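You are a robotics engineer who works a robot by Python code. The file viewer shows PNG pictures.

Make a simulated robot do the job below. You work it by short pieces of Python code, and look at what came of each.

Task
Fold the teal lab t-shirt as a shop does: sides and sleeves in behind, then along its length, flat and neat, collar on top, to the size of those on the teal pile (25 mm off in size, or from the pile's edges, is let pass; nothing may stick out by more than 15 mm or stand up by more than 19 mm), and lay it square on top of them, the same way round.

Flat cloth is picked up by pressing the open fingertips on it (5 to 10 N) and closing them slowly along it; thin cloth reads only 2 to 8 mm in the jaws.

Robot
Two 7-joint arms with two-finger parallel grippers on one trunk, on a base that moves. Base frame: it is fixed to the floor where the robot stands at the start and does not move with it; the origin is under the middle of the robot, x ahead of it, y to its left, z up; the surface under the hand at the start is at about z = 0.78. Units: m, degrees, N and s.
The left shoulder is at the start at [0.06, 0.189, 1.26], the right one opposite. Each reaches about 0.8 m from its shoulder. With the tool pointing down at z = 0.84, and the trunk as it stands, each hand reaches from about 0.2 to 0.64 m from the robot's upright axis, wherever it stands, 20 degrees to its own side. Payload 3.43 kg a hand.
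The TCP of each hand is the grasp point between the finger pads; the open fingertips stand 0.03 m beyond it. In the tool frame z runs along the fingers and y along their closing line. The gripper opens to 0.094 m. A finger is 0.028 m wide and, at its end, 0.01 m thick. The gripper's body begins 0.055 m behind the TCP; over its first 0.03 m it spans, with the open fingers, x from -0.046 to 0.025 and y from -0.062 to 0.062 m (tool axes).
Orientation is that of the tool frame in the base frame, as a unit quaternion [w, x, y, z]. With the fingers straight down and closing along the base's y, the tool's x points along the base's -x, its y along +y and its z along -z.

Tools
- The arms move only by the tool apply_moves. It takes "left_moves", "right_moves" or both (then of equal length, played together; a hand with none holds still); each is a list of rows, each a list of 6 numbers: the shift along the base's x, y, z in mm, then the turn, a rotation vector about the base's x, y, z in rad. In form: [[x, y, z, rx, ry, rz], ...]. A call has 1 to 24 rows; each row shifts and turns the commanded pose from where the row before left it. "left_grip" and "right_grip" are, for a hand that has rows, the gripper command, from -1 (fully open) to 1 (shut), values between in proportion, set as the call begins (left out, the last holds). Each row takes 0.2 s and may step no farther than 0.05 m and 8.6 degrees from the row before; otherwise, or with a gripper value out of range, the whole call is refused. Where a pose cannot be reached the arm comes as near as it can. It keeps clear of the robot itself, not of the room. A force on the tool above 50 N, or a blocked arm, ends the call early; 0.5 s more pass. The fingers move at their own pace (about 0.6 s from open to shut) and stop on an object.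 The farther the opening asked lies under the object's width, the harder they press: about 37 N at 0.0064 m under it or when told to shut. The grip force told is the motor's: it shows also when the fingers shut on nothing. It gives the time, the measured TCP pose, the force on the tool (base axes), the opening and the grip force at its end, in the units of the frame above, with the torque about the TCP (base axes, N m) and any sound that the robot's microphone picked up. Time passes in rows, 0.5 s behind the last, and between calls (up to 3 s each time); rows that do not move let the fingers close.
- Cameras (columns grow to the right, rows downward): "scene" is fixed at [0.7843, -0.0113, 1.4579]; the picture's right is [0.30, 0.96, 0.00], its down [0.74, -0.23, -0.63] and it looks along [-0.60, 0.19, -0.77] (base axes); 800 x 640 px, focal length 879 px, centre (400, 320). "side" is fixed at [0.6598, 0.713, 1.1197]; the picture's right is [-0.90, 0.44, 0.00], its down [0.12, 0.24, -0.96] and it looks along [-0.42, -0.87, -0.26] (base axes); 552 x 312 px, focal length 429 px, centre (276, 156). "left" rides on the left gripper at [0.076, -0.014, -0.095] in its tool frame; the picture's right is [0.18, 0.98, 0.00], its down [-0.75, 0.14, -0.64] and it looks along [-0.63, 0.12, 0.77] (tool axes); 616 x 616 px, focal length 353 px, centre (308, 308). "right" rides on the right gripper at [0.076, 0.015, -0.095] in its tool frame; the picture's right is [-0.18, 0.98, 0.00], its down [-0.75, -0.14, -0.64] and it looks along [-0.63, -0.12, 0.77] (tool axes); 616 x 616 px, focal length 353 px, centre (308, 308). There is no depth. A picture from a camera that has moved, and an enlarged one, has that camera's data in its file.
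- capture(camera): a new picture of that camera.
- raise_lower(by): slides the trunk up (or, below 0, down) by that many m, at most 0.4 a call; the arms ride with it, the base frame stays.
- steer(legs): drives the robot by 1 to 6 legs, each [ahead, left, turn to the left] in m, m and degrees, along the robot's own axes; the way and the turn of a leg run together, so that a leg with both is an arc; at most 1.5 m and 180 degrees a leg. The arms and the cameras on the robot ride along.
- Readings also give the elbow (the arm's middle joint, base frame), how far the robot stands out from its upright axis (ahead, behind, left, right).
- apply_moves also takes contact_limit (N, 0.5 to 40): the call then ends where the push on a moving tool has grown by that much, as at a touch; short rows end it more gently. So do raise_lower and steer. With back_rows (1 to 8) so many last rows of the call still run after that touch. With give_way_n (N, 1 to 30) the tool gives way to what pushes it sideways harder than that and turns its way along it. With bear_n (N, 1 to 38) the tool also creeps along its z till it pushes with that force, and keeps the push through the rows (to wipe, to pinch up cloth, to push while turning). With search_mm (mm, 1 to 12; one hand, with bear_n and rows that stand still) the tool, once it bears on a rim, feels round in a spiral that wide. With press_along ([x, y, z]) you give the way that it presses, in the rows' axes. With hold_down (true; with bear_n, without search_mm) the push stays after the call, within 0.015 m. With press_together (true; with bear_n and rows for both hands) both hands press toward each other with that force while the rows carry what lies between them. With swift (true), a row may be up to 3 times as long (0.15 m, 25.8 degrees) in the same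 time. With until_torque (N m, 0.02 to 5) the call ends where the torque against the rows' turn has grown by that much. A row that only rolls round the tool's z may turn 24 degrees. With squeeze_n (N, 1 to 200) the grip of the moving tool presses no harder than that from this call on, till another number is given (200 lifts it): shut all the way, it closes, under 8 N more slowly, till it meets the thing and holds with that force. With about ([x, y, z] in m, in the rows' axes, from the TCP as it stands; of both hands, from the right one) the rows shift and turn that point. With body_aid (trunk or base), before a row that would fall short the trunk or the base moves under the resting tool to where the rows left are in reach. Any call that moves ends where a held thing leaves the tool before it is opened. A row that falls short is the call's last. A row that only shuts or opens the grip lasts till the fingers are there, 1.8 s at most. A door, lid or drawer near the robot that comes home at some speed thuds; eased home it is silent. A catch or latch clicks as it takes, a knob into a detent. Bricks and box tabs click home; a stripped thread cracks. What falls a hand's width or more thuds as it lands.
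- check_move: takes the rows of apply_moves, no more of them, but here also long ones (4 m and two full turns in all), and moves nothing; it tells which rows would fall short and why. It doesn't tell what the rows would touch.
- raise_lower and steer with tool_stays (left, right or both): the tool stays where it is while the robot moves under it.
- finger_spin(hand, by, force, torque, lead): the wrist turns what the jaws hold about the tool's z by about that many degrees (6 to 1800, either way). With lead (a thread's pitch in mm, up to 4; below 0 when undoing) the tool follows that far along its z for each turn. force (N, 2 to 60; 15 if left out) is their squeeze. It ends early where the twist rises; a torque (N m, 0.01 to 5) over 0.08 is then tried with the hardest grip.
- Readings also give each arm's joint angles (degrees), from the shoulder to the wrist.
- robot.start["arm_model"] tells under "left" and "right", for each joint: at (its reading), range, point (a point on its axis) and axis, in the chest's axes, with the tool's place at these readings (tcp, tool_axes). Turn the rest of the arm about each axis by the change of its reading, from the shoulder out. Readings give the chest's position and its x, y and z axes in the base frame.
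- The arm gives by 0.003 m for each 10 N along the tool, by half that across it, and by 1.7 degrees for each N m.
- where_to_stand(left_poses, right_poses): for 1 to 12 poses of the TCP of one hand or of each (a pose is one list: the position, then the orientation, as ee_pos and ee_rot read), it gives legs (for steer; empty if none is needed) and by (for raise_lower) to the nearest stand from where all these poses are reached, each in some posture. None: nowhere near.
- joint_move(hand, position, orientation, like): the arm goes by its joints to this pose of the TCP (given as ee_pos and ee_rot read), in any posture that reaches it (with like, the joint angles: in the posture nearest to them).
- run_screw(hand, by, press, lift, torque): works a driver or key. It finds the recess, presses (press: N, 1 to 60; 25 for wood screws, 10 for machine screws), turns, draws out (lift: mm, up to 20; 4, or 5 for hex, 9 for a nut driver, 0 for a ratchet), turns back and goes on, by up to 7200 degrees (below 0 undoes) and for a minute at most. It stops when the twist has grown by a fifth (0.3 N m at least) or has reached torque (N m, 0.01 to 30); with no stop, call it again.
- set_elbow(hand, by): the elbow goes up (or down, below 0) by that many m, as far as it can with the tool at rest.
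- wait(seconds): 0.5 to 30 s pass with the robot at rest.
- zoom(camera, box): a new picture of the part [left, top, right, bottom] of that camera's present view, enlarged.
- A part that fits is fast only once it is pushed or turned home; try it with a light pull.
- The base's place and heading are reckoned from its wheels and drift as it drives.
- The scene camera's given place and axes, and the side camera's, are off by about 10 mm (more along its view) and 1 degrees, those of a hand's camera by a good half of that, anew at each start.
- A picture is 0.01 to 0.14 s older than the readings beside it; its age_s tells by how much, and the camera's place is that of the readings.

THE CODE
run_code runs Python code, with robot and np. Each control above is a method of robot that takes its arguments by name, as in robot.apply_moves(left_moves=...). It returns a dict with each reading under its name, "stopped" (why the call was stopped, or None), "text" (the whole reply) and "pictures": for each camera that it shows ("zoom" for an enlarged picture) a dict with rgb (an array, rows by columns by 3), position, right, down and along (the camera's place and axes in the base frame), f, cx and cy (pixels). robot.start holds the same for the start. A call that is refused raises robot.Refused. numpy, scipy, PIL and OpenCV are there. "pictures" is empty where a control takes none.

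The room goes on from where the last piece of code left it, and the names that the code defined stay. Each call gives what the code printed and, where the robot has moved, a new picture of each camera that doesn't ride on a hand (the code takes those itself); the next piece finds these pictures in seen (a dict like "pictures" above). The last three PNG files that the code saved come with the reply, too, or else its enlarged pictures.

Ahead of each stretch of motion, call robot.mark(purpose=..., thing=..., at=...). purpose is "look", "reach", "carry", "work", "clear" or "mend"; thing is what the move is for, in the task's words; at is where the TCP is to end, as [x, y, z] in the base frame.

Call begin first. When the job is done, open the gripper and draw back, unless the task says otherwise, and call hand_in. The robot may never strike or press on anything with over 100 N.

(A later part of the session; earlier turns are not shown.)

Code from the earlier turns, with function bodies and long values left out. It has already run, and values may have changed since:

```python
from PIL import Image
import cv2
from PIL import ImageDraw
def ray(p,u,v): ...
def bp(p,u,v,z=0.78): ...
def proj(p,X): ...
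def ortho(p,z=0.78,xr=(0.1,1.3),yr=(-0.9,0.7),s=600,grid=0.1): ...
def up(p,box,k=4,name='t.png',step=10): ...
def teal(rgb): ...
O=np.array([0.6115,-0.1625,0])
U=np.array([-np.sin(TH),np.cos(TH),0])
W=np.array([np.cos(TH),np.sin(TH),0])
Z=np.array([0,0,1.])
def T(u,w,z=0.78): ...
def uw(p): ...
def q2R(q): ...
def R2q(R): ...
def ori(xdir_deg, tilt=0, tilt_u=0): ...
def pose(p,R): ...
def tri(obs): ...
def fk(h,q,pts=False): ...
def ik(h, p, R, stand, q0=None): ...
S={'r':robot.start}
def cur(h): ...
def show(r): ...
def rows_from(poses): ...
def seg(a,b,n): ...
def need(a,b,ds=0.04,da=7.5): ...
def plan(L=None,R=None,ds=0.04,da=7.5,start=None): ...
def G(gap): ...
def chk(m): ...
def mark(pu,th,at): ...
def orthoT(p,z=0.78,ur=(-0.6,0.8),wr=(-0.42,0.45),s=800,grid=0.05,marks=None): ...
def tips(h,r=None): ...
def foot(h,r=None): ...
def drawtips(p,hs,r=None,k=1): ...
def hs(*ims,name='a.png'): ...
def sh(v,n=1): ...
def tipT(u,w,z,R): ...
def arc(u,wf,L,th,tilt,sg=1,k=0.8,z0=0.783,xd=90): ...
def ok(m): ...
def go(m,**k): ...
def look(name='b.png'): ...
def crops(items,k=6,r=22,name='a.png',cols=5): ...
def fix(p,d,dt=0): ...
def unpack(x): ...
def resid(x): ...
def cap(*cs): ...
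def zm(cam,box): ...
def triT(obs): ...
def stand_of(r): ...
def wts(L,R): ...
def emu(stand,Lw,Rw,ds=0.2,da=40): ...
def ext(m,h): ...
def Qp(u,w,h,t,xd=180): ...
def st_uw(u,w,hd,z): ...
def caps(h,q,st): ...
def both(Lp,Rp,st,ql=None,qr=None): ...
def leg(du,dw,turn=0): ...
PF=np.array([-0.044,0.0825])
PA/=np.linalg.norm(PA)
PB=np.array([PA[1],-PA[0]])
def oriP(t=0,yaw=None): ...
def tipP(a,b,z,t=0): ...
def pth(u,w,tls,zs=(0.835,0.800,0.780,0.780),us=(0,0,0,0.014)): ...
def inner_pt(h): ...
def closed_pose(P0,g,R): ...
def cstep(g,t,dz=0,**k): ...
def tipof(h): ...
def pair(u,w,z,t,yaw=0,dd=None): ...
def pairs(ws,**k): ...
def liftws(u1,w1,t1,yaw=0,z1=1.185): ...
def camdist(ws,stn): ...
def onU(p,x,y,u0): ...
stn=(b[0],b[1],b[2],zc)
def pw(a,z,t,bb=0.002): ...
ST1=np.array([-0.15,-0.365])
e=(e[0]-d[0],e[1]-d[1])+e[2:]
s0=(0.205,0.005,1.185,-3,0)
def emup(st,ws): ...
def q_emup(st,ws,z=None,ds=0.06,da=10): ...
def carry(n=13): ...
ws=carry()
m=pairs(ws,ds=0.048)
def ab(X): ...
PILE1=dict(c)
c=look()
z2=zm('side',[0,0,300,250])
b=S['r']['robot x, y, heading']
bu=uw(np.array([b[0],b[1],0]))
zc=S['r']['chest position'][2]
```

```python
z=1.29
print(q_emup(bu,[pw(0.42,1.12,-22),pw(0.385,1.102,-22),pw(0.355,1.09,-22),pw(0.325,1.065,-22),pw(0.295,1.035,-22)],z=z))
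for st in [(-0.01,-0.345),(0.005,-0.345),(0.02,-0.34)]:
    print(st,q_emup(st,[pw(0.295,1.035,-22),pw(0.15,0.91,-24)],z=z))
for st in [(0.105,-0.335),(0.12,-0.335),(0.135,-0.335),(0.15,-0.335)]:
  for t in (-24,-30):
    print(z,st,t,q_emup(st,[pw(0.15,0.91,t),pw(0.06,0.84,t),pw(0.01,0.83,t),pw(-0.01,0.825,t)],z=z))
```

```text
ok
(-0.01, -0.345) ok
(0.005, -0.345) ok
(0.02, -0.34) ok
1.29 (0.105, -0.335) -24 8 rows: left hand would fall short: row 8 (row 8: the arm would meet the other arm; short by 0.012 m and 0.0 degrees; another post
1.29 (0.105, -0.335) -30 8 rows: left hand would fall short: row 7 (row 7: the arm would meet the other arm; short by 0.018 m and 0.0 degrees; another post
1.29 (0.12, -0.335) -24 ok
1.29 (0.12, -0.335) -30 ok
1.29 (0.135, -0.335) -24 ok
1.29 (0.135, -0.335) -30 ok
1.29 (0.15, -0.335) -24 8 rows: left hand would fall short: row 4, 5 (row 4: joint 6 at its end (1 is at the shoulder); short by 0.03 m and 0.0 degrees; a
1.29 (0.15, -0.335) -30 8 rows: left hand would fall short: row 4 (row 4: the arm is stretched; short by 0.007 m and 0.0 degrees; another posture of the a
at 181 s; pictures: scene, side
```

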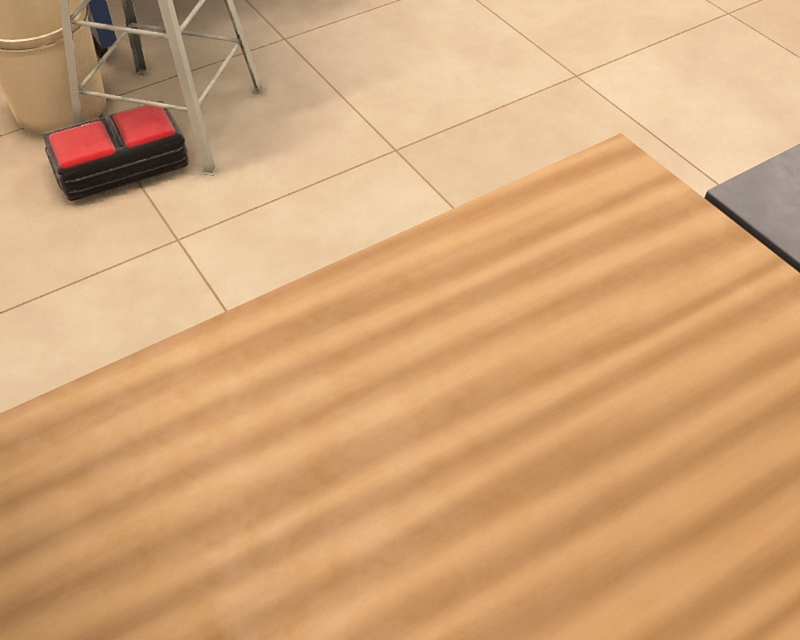

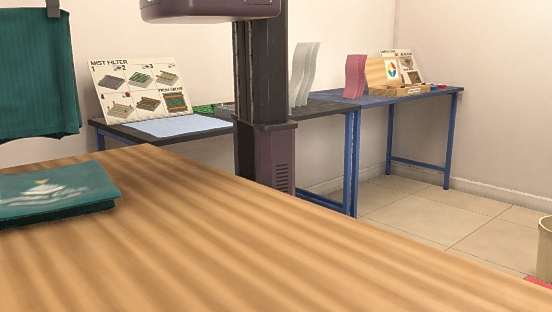

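```python
mark('carry','teal lab t-shirt',pair(*pw(0.005,0.83,-28))[0][0])
r=show(robot.raise_lower(by=-0.063))
c=look()
z2=zm('side',[0,110,140,230]); Image.fromarray(z2['rgb']).resize((1104,624),Image.BICUBIC).save('a.png')
```

```text
t 182.1 stopped None base [0.3025, -0.4056, 0.7] chest z 1.291
  left uw [-0.4579  0.1111] z 1.1483 tip [-0.4689  0.1094] 1.1204 F [0.4, -0.1, -0.6] gap 0.0073 gf 20.2 q [-31.2, 62.8, -7.4, 60.2, 21.8, 52.8, 25.2]
  right uw [-0.4356 -0.0822] z 1.1516 tip [-0.4467 -0.084 ] 1.1238 F [0.4, 0.0, -1.7] gap 0.007 gf 25.6 q [-13.0, 13.2, 13.5, 128.0, -40.6, 35.1, 43.0]
at 183 s; pictures: scene, side, b.png, a.png
```

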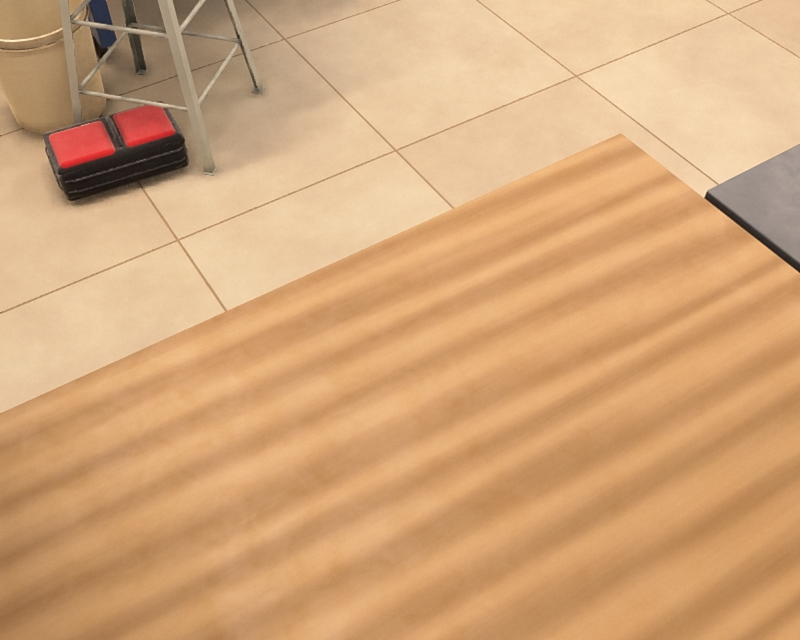

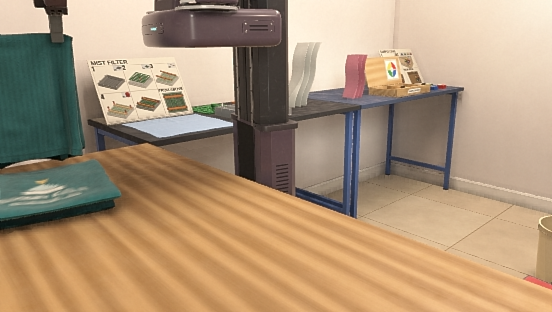

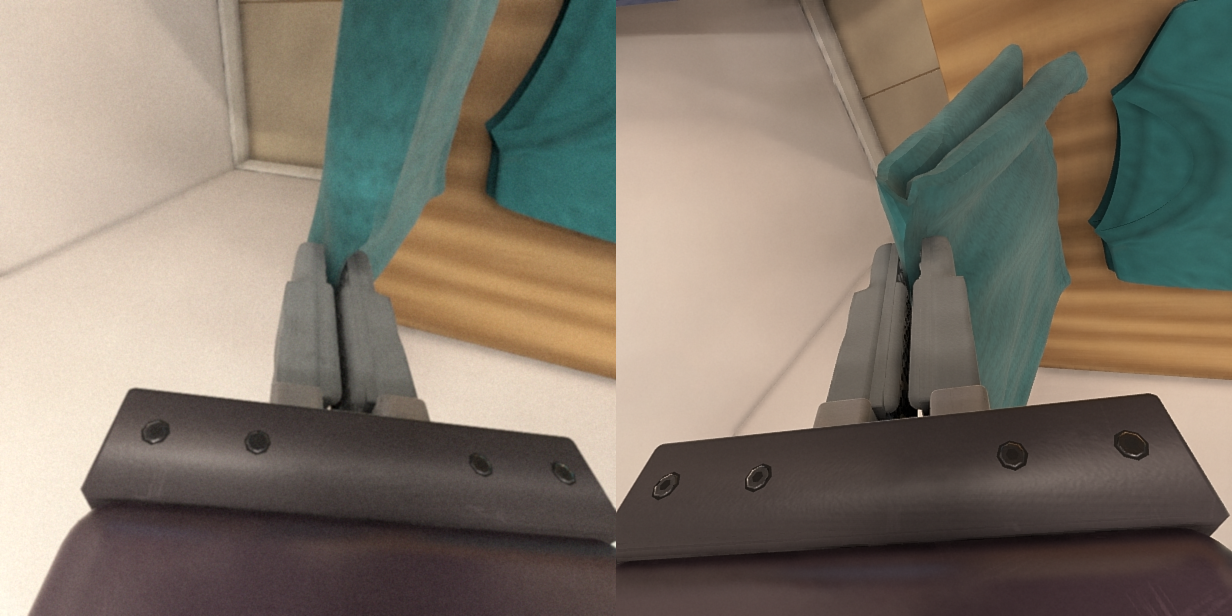

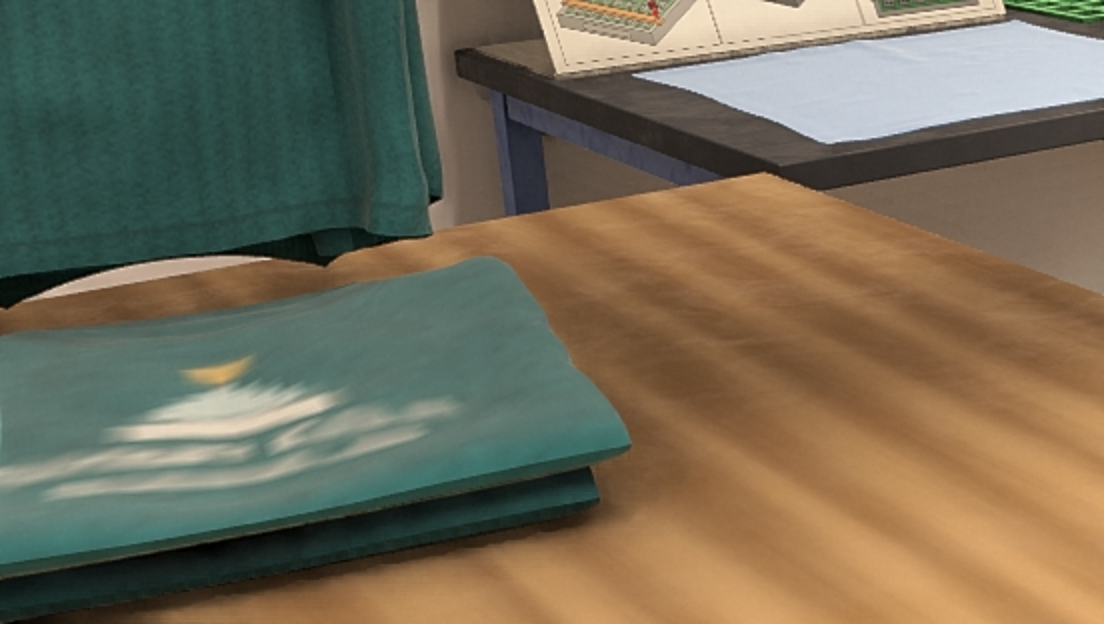

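```python
for k,xy in [('left',(444,192)),('left',(492,198)),('right',(452,283)),('right',(503,277)),('right',(470,88)),('right',(560,8))]:
    print(k,xy,ab(bp(c[k],*xy,z=0.81)))
def orthoP(p,z=0.81,ar=(-0.05,0.45),br=(-0.19,0.19),s=1400,grid=0.05,box=True):
    H=int((br[1]-br[0])*s);Wd=int((ar[1]-ar[0])*s)
    bs=br[1]-np.arange(H)/s; as_=ar[0]+np.arange(Wd)/s
    q=PF+as_[None,:,None]*PA+bs[:,None,None]*PB
    X=O+q[...,0:1]*U+q[...,1:2]*W+z*Z
    uv,w=proj(p,X); uv[w<=0.01]=-100; uv-=0.5
    im=cv2.remap(p['rgb'],uv[...,0].astype('f4'),uv[...,1].astype('f4'),cv2.INTER_CUBIC)
    I=Image.fromarray(im); d=ImageDraw.Draw(I,'RGBA')
    for x in np.arange(np.ceil(br[0]/grid-1e-6)*grid,br[1],grid):
        d.line([(0,(br[1]-x)*s),(Wd,(br[1]-x)*s)],fill=(255,255,255,50)); d.text((2,(br[1]-x)*s),f'{x:.2f}',fill=(255,255,0))
    for y in np.arange(np.ceil(ar[0]/grid-1e-6)*grid,ar[1],grid):
        d.line([((y-ar[0])*s,0),((y-ar[0])*s,H)],fill=(255,255,255,50)); d.text(((y-ar[0])*s+2,2),f'{y:.2f}',fill=(255,255,0))
    if box:
        pts=[((a-ar[0])*s,(br[1]-b_)*s) for a,b_ in [(0,.1395),(0,-.1395),(.343,-.1395),(.343,.1395),(0,.1395)]]; d.line(pts,fill=(255,0,0,255))
    return I
hs(orthoP(c['left'],ar=(0.15,0.5),s=1700),orthoP(c['right'],ar=(0.15,0.5),s=1700),name='a.png')
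```

```text
left (444, 192) [0.3675 0.1465]
left (492, 198) [0.3172 0.1365]
right (452, 283) [0.3777 0.1468]
right (503, 277) [0.3178 0.1298]
right (470, 88) [ 0.3811 -0.0887]
right (560, 8) [ 0.3204 -0.1385]
at 183 s; pictures: a.png
```

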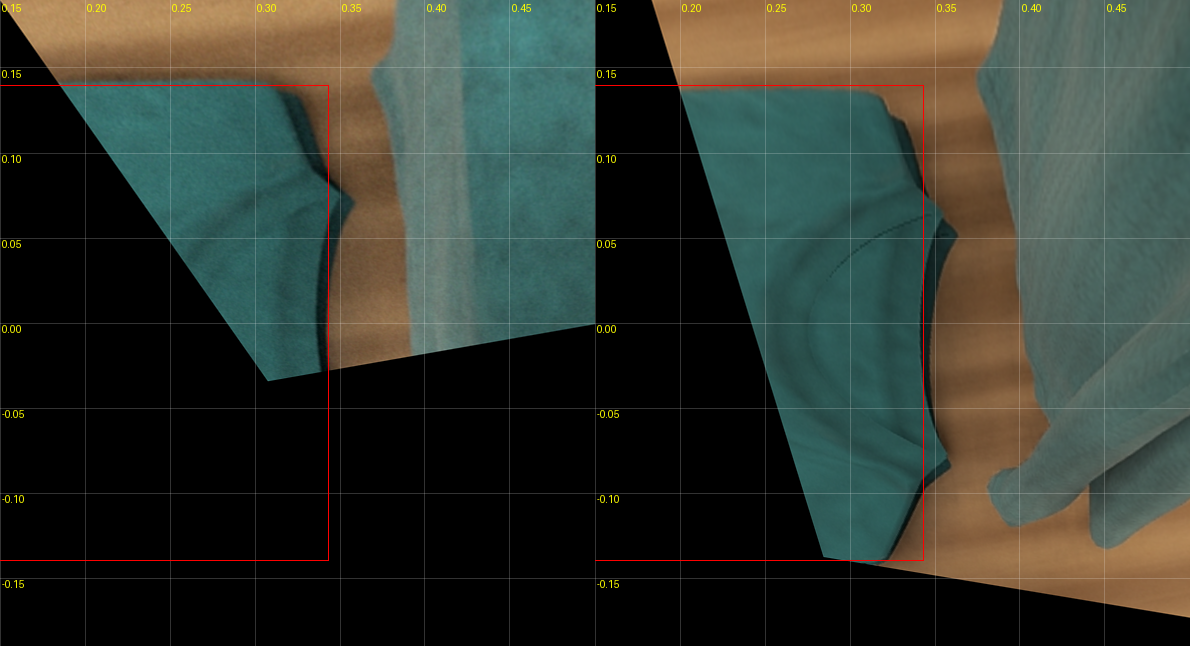

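```python
BB=-0.003
ws=[pw(0.408,1.107,-22,0.002),pw(0.385,1.096,-22,-0.002),pw(0.357,1.087,-22,BB),pw(0.326,1.065,-22,BB),pw(0.295,1.035,-22,BB)]
r=go(pairs(ws,ds=0.016))
c=look()
z2=zm('side',[0,110,140,230]); Image.fromarray(z2['rgb']).resize((1104,624),Image.BICUBIC).save('a.png')
```

```text
12 rows: every row is in reach
t 186.4 stopped None base [0.3025, -0.4056, 0.7] chest z 1.2909
  left uw [-0.3352  0.1275] z 1.0604 tip [-0.3461  0.1254] 1.0325 F [-0.1, -0.2, -0.3] gap 0.0073 gf 20.4 q [-19.7, 54.3, 4.7, 80.7, 35.0, 36.1, -3.1]
  right uw [-0.3112 -0.068 ] z 1.0645 tip [-0.3223 -0.07  ] 1.0367 F [0.6, -0.4, -1.0] gap 0.007 gf 25.3 q [-35.8, 28.1, 21.2, 115.9, -37.8, 32.1, 66.0]
at 187 s; pictures: scene, side, b.png, a.png
```

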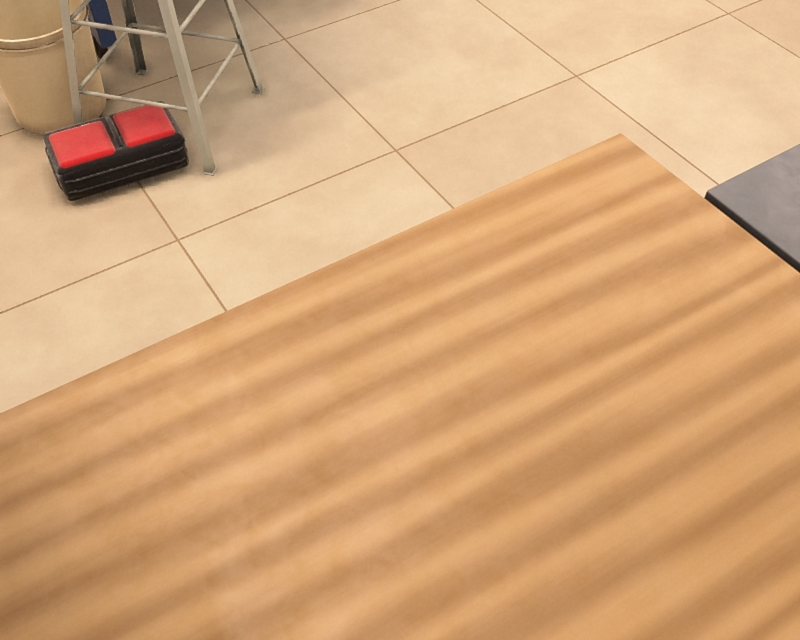

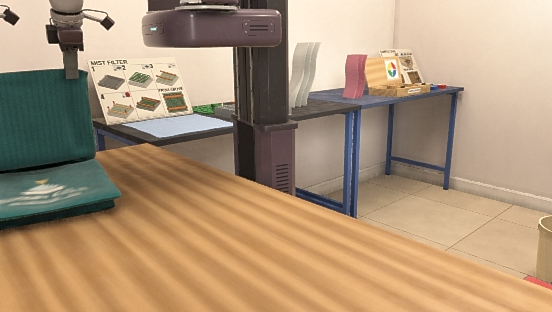

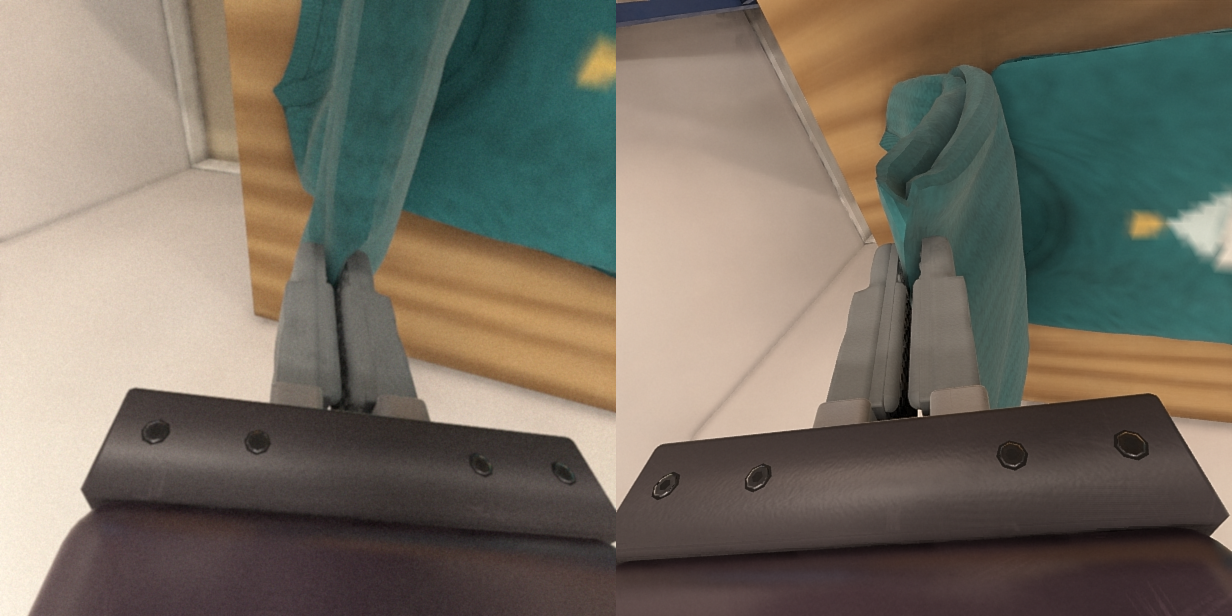

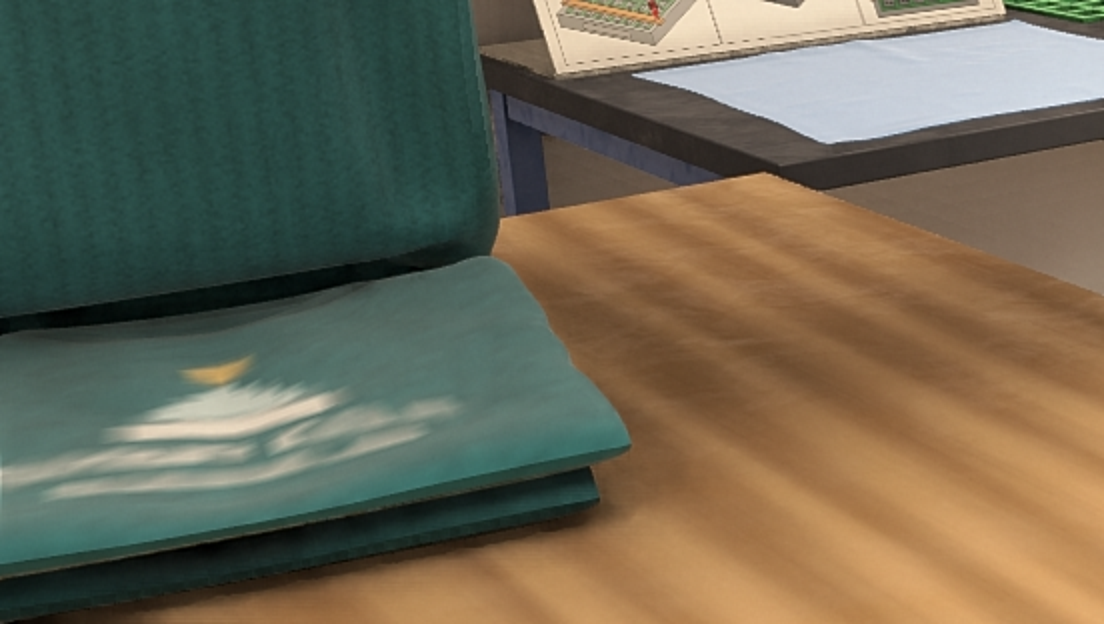

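```python
zr=zm('right',[240,40,420,220]); zl=zm('left',[240,0,480,240])
hs(Image.fromarray(zl['rgb']),Image.fromarray(zr['rgb']),name='b.png')
hs(orthoP(c['left'],z=0.795,ar=(0.15,0.5),s=1700),orthoP(c['right'],z=0.795,ar=(0.15,0.5),s=1700),name='a.png')
```

```text
at 187 s; pictures: b.png, a.png
```

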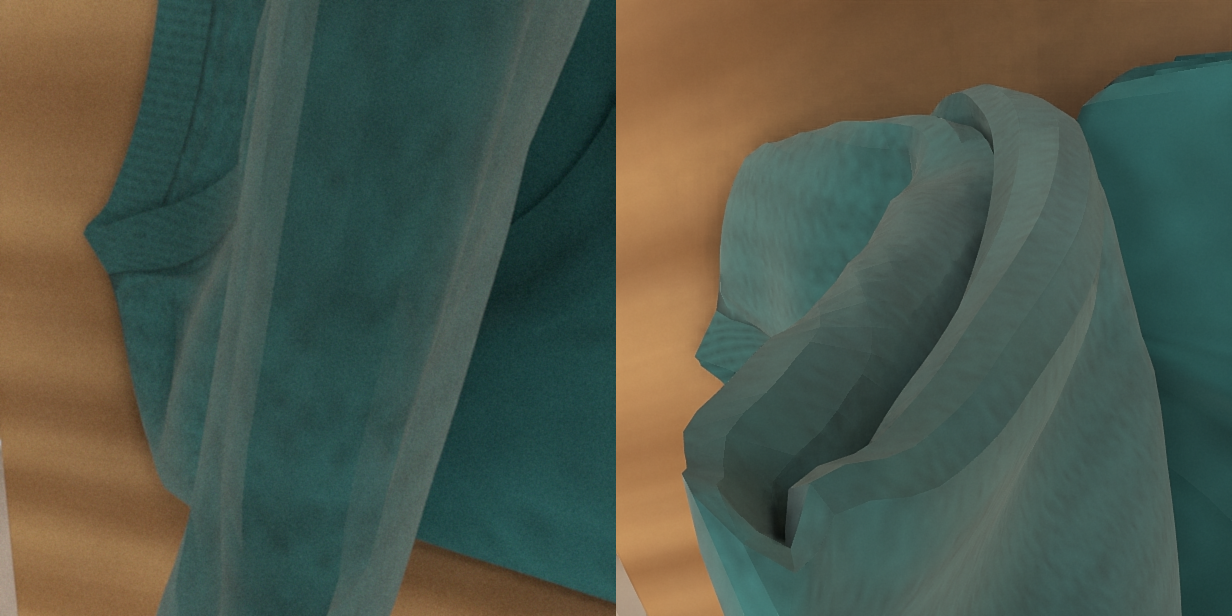

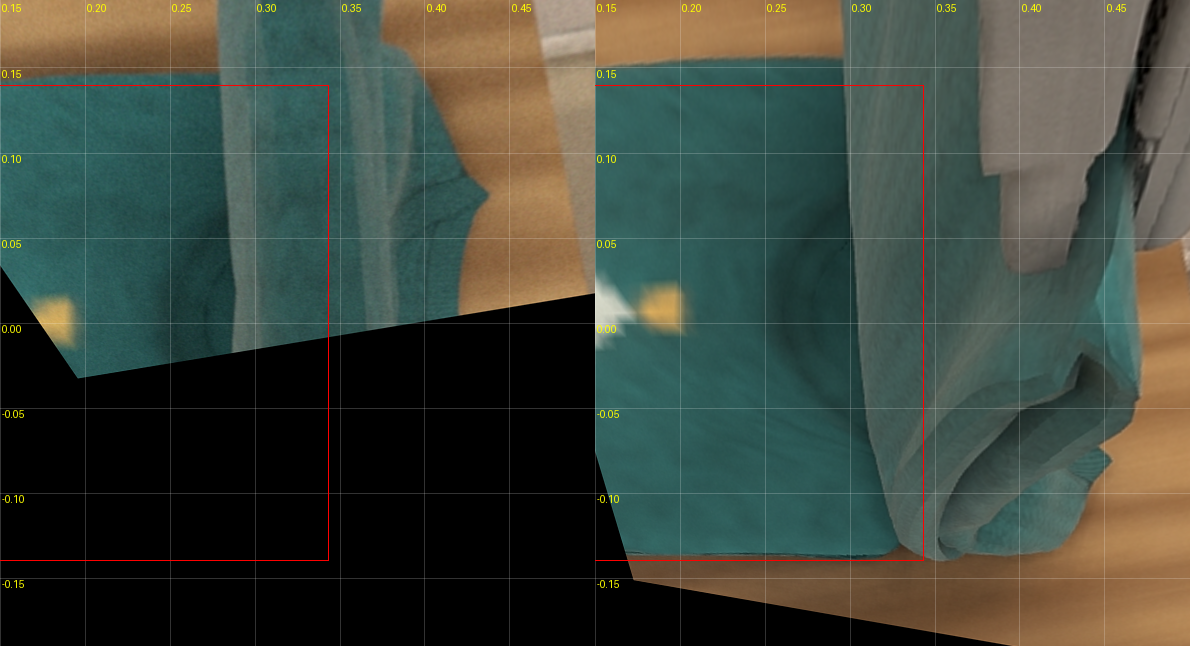

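```python
def base_uw():
    b=S['r']['robot x, y, heading']; return uw(np.array([b[0],b[1],0]))
def tip_ab(h):
    p,R=cur(h); q=p+0.03*R.as_matrix()[:,2]; return np.round(np.r_[ab(q),q[2]],4)
r=show(robot.steer(legs=[leg(*(np.array([-0.005,-0.347])-base_uw()))],tool_stays='both'))
print(base_uw(),tip_ab('left'),tip_ab('right'))
ws=[pw(0.222,0.968,-23,BB),pw(0.15,0.902,-24,BB)]
m=pairs(ws,ds=0.024); print(ok(m))
```

```text
t 190.3 stopped None base [0.2781, -0.2599, 0.9] chest z 1.2908
  left uw [-0.3341  0.1281] z 1.06 tip [-0.3452  0.1262] 1.0322 F [-0.1, -0.1, -0.3] gap 0.0073 gf 20.6 q [-32.8, 75.1, -5.6, 50.0, 23.2, 48.7, 24.2]
  right uw [-0.3108 -0.0667] z 1.0644 tip [-0.3218 -0.0687] 1.0366 F [0.2, -0.3, -1.3] gap 0.007 gf 25.4 q [-8.5, 20.9, 29.2, 119.1, -62.5, 24.9, 63.9]
[-0.0029 -0.3473] [0.2887 0.0963 1.0322] [ 0.3002 -0.0996  1.0366]
10 rows: every row is in reach
True
at 191 s; pictures: scene, side
```

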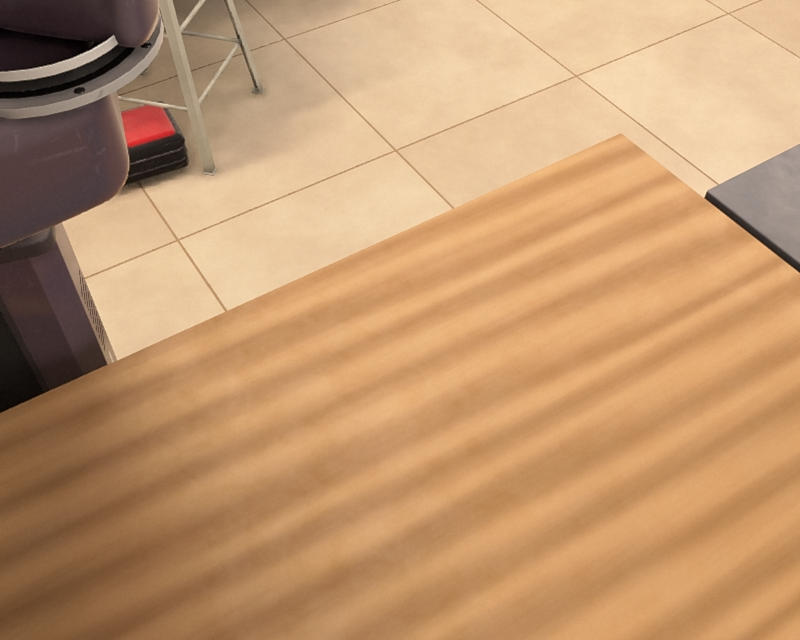

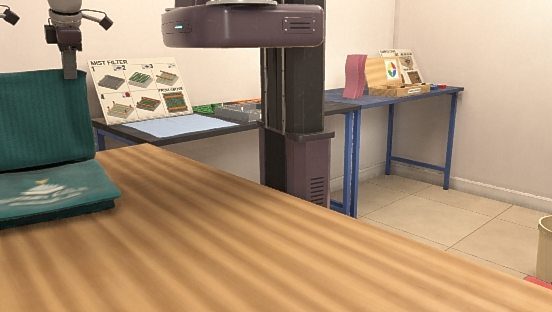

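```python
PILE2=cap('left','right')
ws=[pw(0.222,0.973,-23,BB),pw(0.15,0.91,-24,BB)]
r=go(pairs(ws,ds=0.024))
c=look()
hs(orthoP(c['left'],z=0.81,ar=(-0.05,0.45),s=1300),orthoP(c['right'],z=0.81,ar=(-0.05,0.45),s=1300),name='a.png')
```

```text
9 rows: every row is in reach
t 193.1 stopped None base [0.2781, -0.26, 0.9] chest z 1.2909
  left uw [-0.19    0.1522] z 0.9363 tip [-0.2021  0.1501] 0.9089 F [-0.5, -0.4, -0.3] gap 0.0073 gf 20.9 q [-18.7, 70.6, 10.8, 65.5, 46.1, 31.1, -16.0]
  right uw [-0.166  -0.0436] z 0.9388 tip [-0.1781 -0.0457] 0.9114 F [0.4, -0.7, -1.1] gap 0.007 gf 25.0 q [-36.0, 45.2, 35.6, 94.8, -52.0, 26.6, 82.4]
at 193 s; pictures: scene, side, b.png, a.png
```

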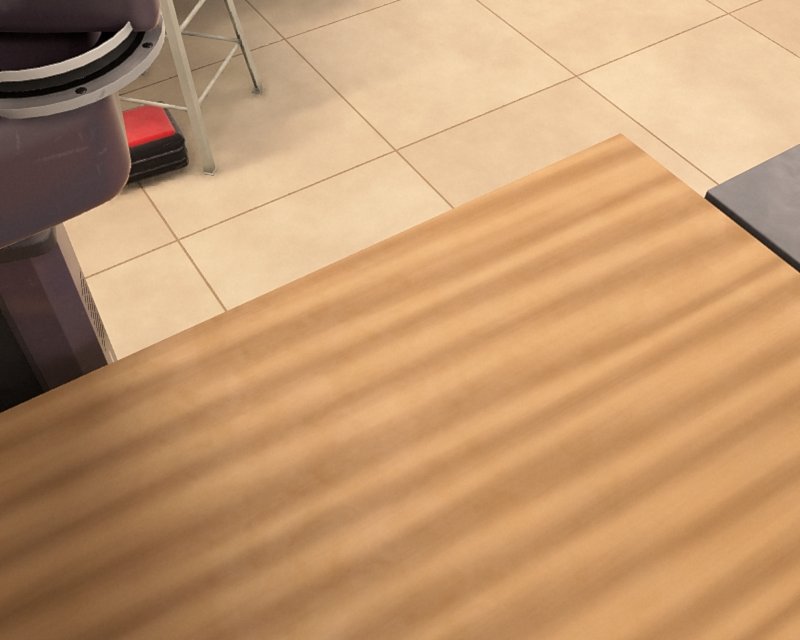

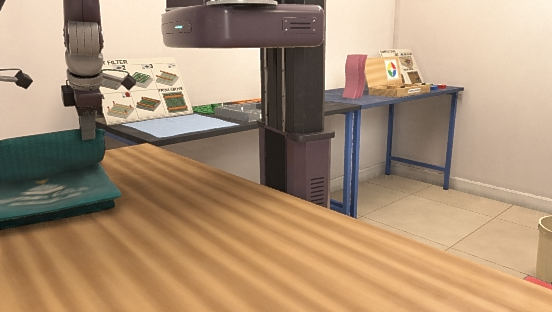

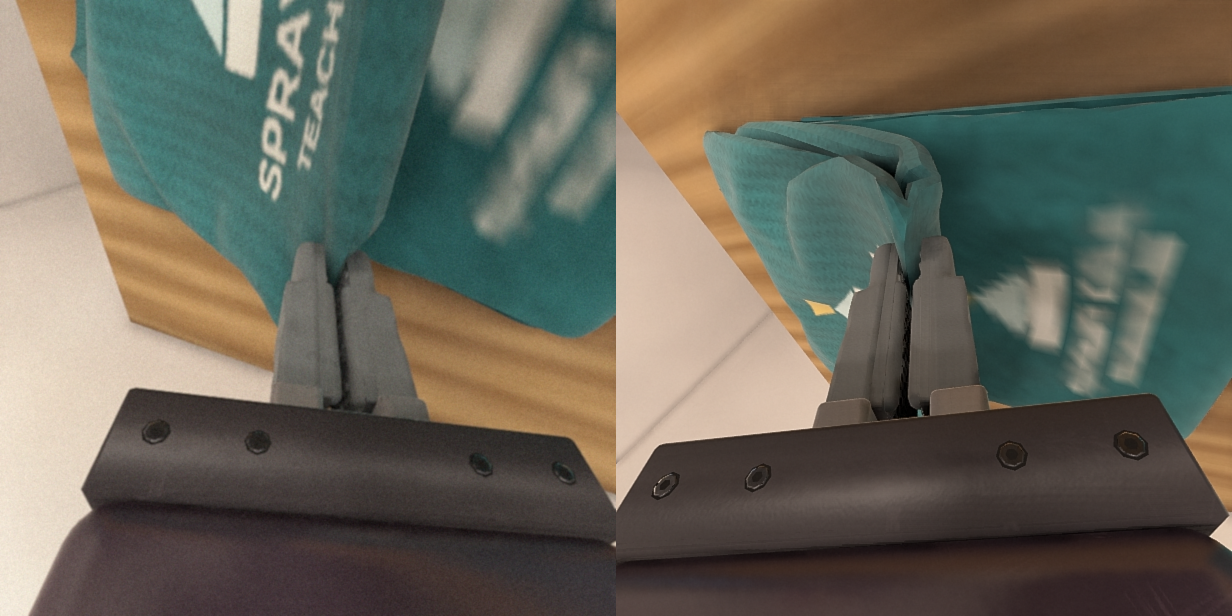

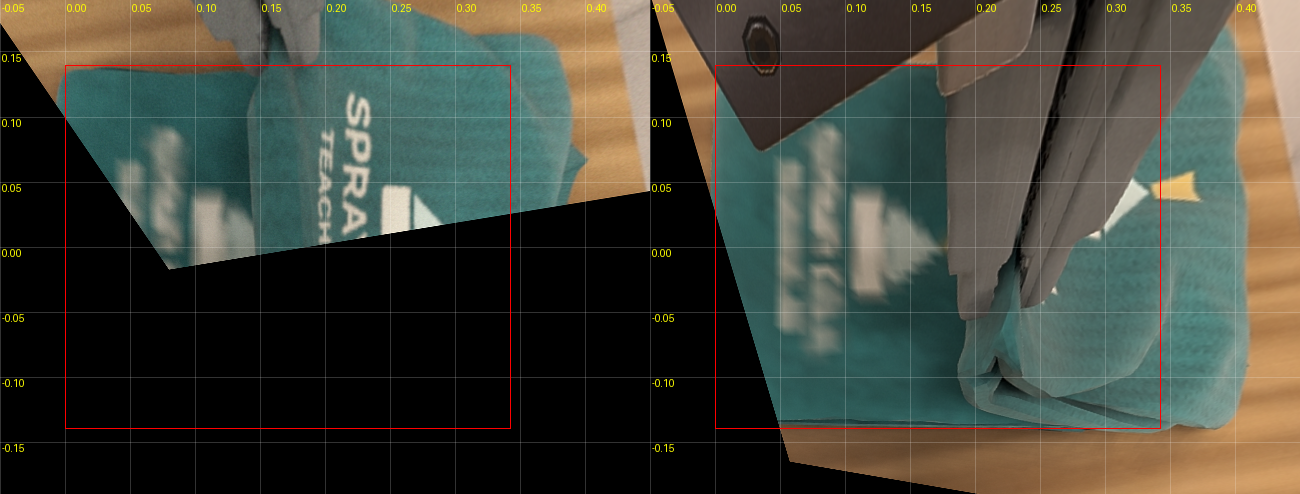

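```python
r=show(robot.steer(legs=[leg(*(np.array([0.128,-0.336])-base_uw()))],tool_stays='both'))
print(base_uw(),tip_ab('left'),tip_ab('right'))
for t in (-28,-34,-40):
    ws=[pw(0.115,0.878,-26,BB),pw(0.075,0.845,t,BB),pw(0.04,0.834,t,BB),pw(0.0,0.83,t,BB),pw(-0.015,0.828,t,BB)]
    m=pairs(ws,ds=0.024); print(t,ok(m),ext(m,'left'),ext(m,'right'))
c=look()
hs(orthoP(c['left'],z=0.81,ar=(-0.05,0.45),s=1300),orthoP(c['right'],z=0.81,ar=(-0.05,0.45),s=1300),name='a.png')
PILE3=c
```

```text
t 196.6 stopped None base [0.2508, -0.1292, 0.6] chest z 1.2908
  left uw [-0.1906  0.1518] z 0.9355 tip [-0.2026  0.1495] 0.9081 F [-0.1, -0.1, -0.3] gap 0.0073 gf 20.5 q [-30.4, 97.0, -7.2, 32.1, 27.2, 47.1, 18.3]
  right uw [-0.1663 -0.0432] z 0.9393 tip [-0.1783 -0.0452] 0.9119 F [0.0, -0.2, -0.9] gap 0.007 gf 25.7 q [-12.5, 36.1, 49.4, 92.7, -79.3, 24.3, 86.5]
[ 0.1303 -0.338 ] [0.1442 0.094  0.9081] [ 0.1548 -0.1019  0.9119]
11 rows: every row is in reach
-28 True (np.float64(0.258), np.float64(0.872)) (np.float64(0.063), np.float64(0.876))
11 rows: every row is in reach
-34 True (np.float64(0.262), np.float64(0.862)) (np.float64(0.068), np.float64(0.866))
11 rows: every row is in reach
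-40 True (np.float64(0.267), np.float64(0.851)) (np.float64(0.072), np.float64(0.855))
at 197 s; pictures: scene, side, b.png, a.png
```

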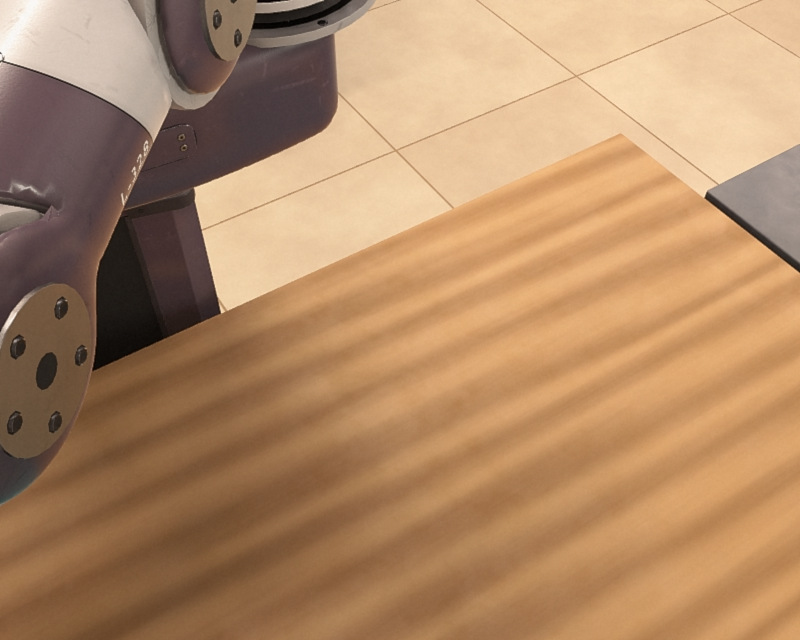

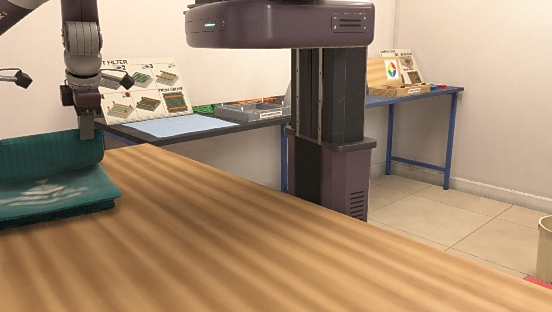

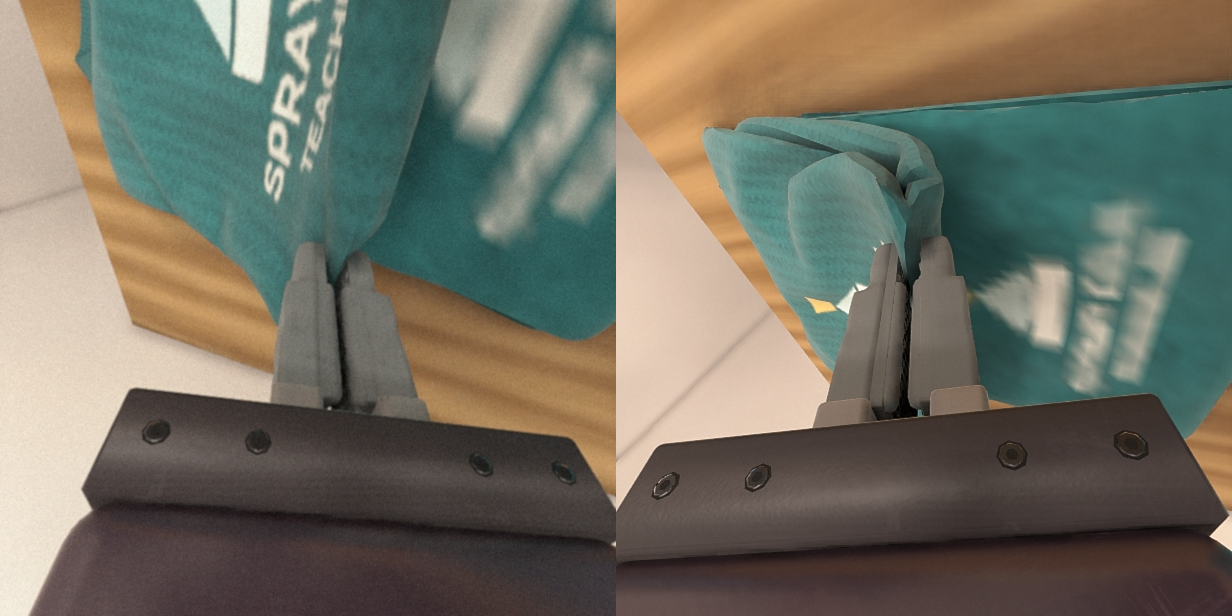

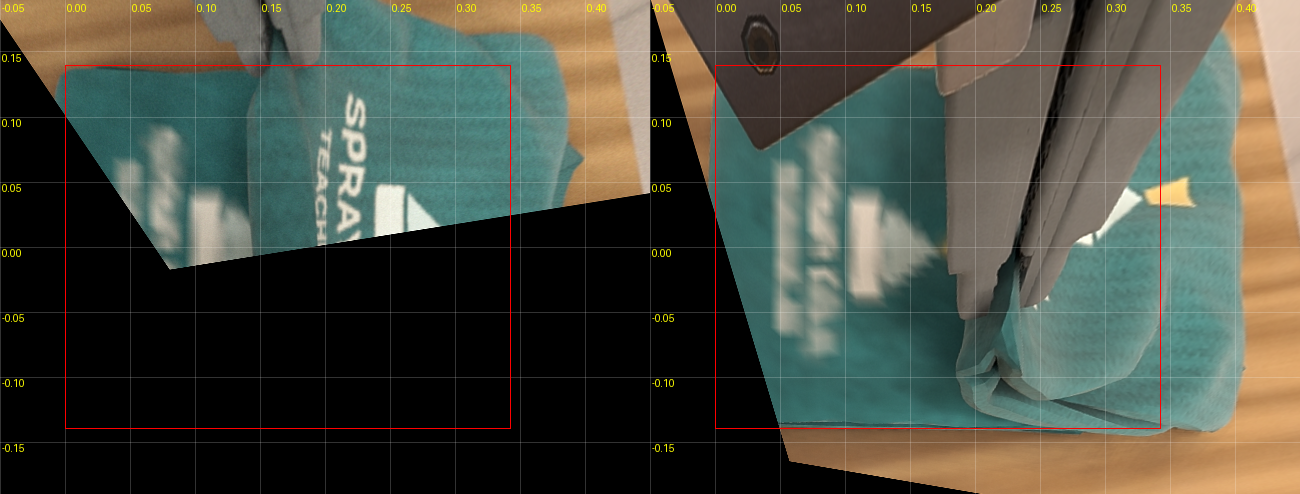

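```python
BB=-0.001
best=None
for t in (-40,-45,-50):
    ws=[pw(0.115,0.88,-29,BB),pw(0.08,0.852,t+6,BB),pw(0.045,0.84,t,BB),pw(0.0,0.835,t,BB),pw(-0.03,0.85,t,BB),pw(-0.05,0.90,t+10,BB)]
    m=pairs(ws,ds=0.024); print(t,end=' '); o=ok(m)
    if o: best=t
print(best); assert best is not None
TL=max(best,-45)
ws=[pw(0.115,0.88,-29,BB),pw(0.08,0.852,TL+6,BB),pw(0.045,0.84,TL,BB)]
r=go(pairs(ws,ds=0.016,da=4))
print(tip_ab('left'),tip_ab('right'))
c=look()
hs(orthoP(c['left'],z=0.83,ar=(-0.05,0.45),s=1300),orthoP(c['right'],z=0.83,ar=(-0.05,0.45),s=1300),name='a.png')
z2=zm('side',[0,130,140,240]); Image.fromarray(z2['rgb']).resize((1104,624),Image.BICUBIC).save('c.png')
```

```text
-40 14 rows: every row is in reach
-45 15 rows: every row is in reach
-50 15 rows: right hand would fall short: row 8, 9, 10, 11, 12 (row 8: the arm would meet the other arm; short by 0.004 m and 1.0 degrees; the last pose is in reach with the trunk moved by -0.4 m; with body_aid the robot looks for a place from which the rows are in reach)
-45
11 rows: every row is in reach
t 199.3 stopped None base [0.2508, -0.1293, 0.6] chest z 1.2908
  left uw [-0.0775  0.1744] z 0.8597 tip [-0.0984  0.1707] 0.8384 F [-0.2, -0.8, 0.1] gap 0.007 gf 19.4 q [-13.3, 92.3, 14.0, 38.4, 71.2, 45.0, -39.4]
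  right uw [-0.0533 -0.0201] z 0.8635 tip [-0.0743 -0.0238] 0.8423 F [0.3, -1.1, -2.0] gap 0.0066 gf 25.0 q [-40.6, 70.4, 33.7, 67.8, -48.6, 50.1, 81.7]
[0.0379 0.0964 0.8384] [ 0.0486 -0.0993  0.8423]
at 203 s; pictures: scene, side, b.png, a.png, c.png
```

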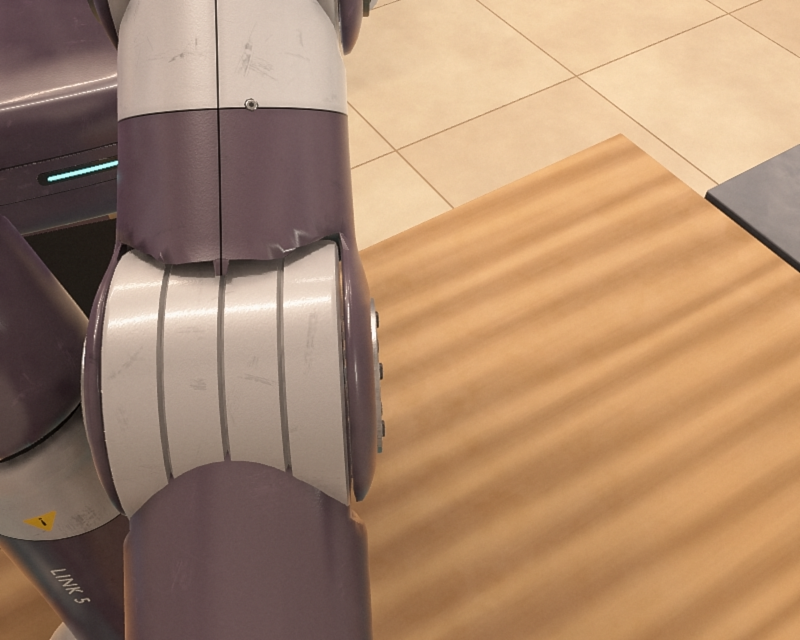

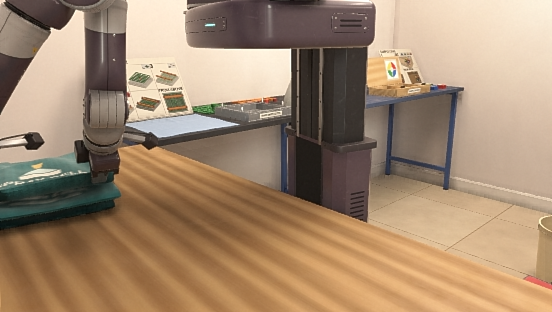

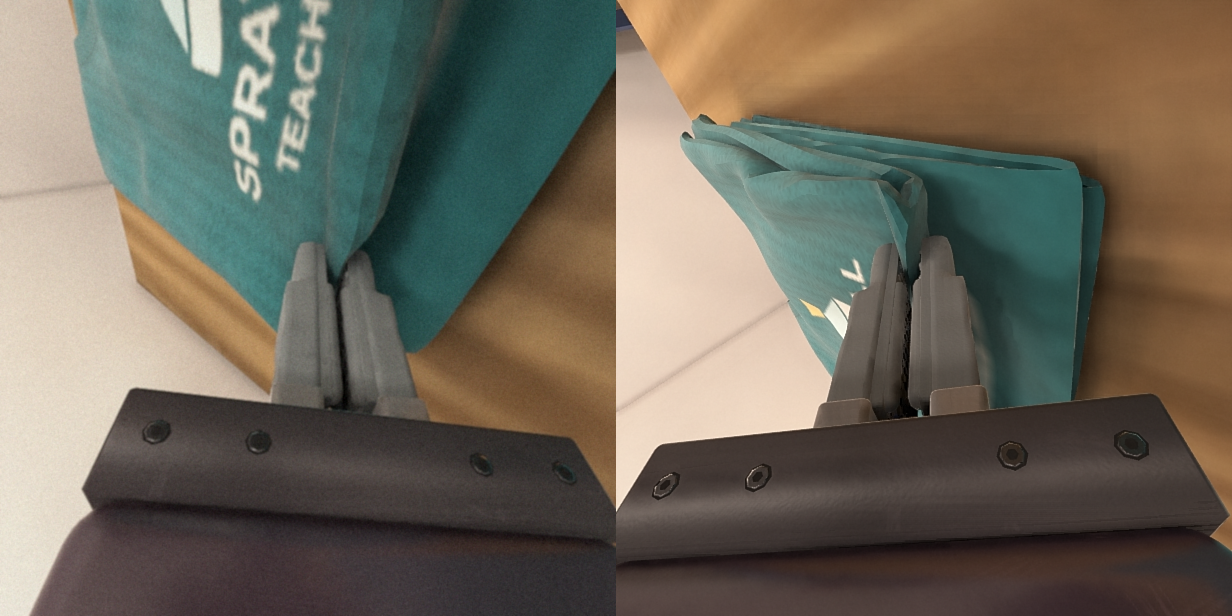

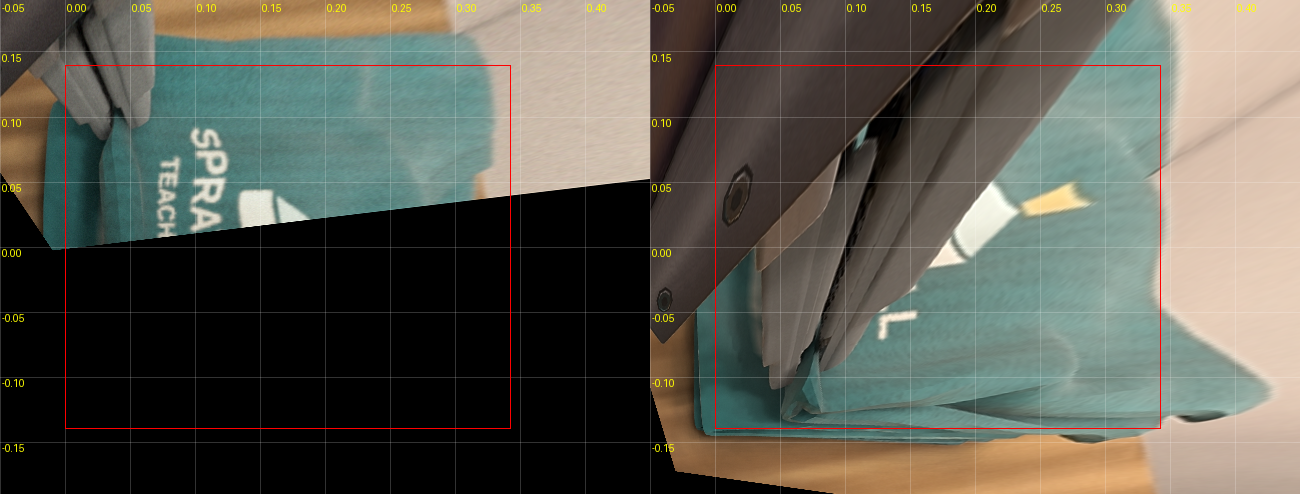

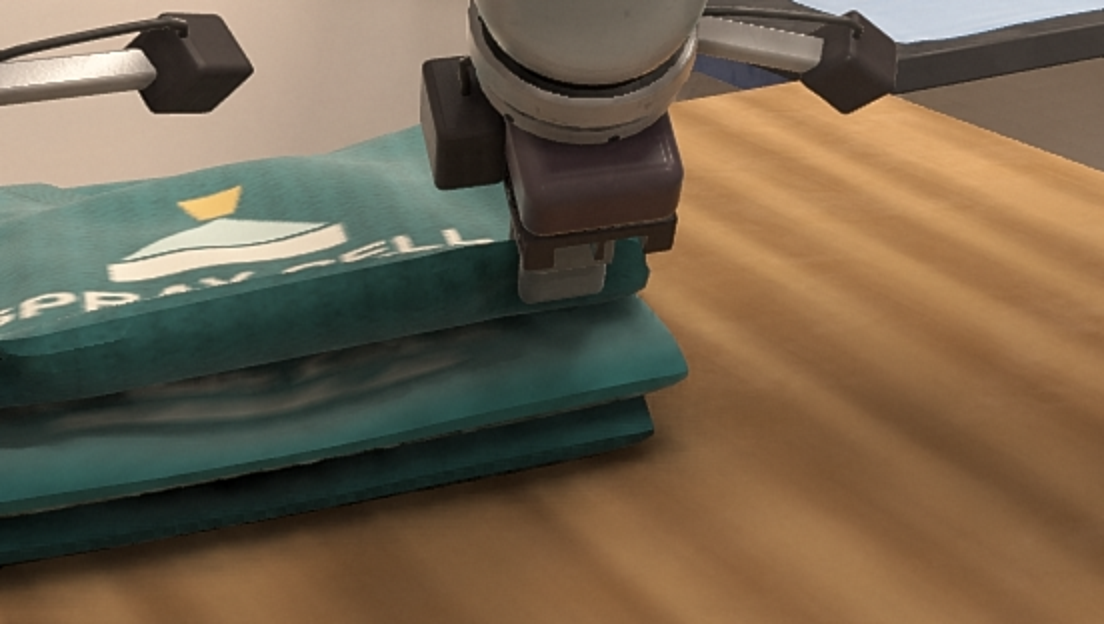

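```python
zr=zm('right',[55,90,215,250]); zr2=zm('right',[200,110,500,300])
hs(Image.fromarray(zr['rgb']),Image.fromarray(zr2['rgb']),name='b.png')
hs(orthoP(c['left'],z=0.81,ar=(-0.06,0.12),s=2000,grid=0.02),orthoP(c['right'],z=0.81,ar=(-0.06,0.12),s=2000,grid=0.02),name='a.png')
for h in ('left','right'): print(ab(np.array(c[h]['position'])),c[h]['position'][2])
```

```text
[-0.0354  0.011 ] 0.9458575342260971
[-0.0492 -0.1801] 0.9173914625017895
at 203 s; pictures: b.png, a.png
```

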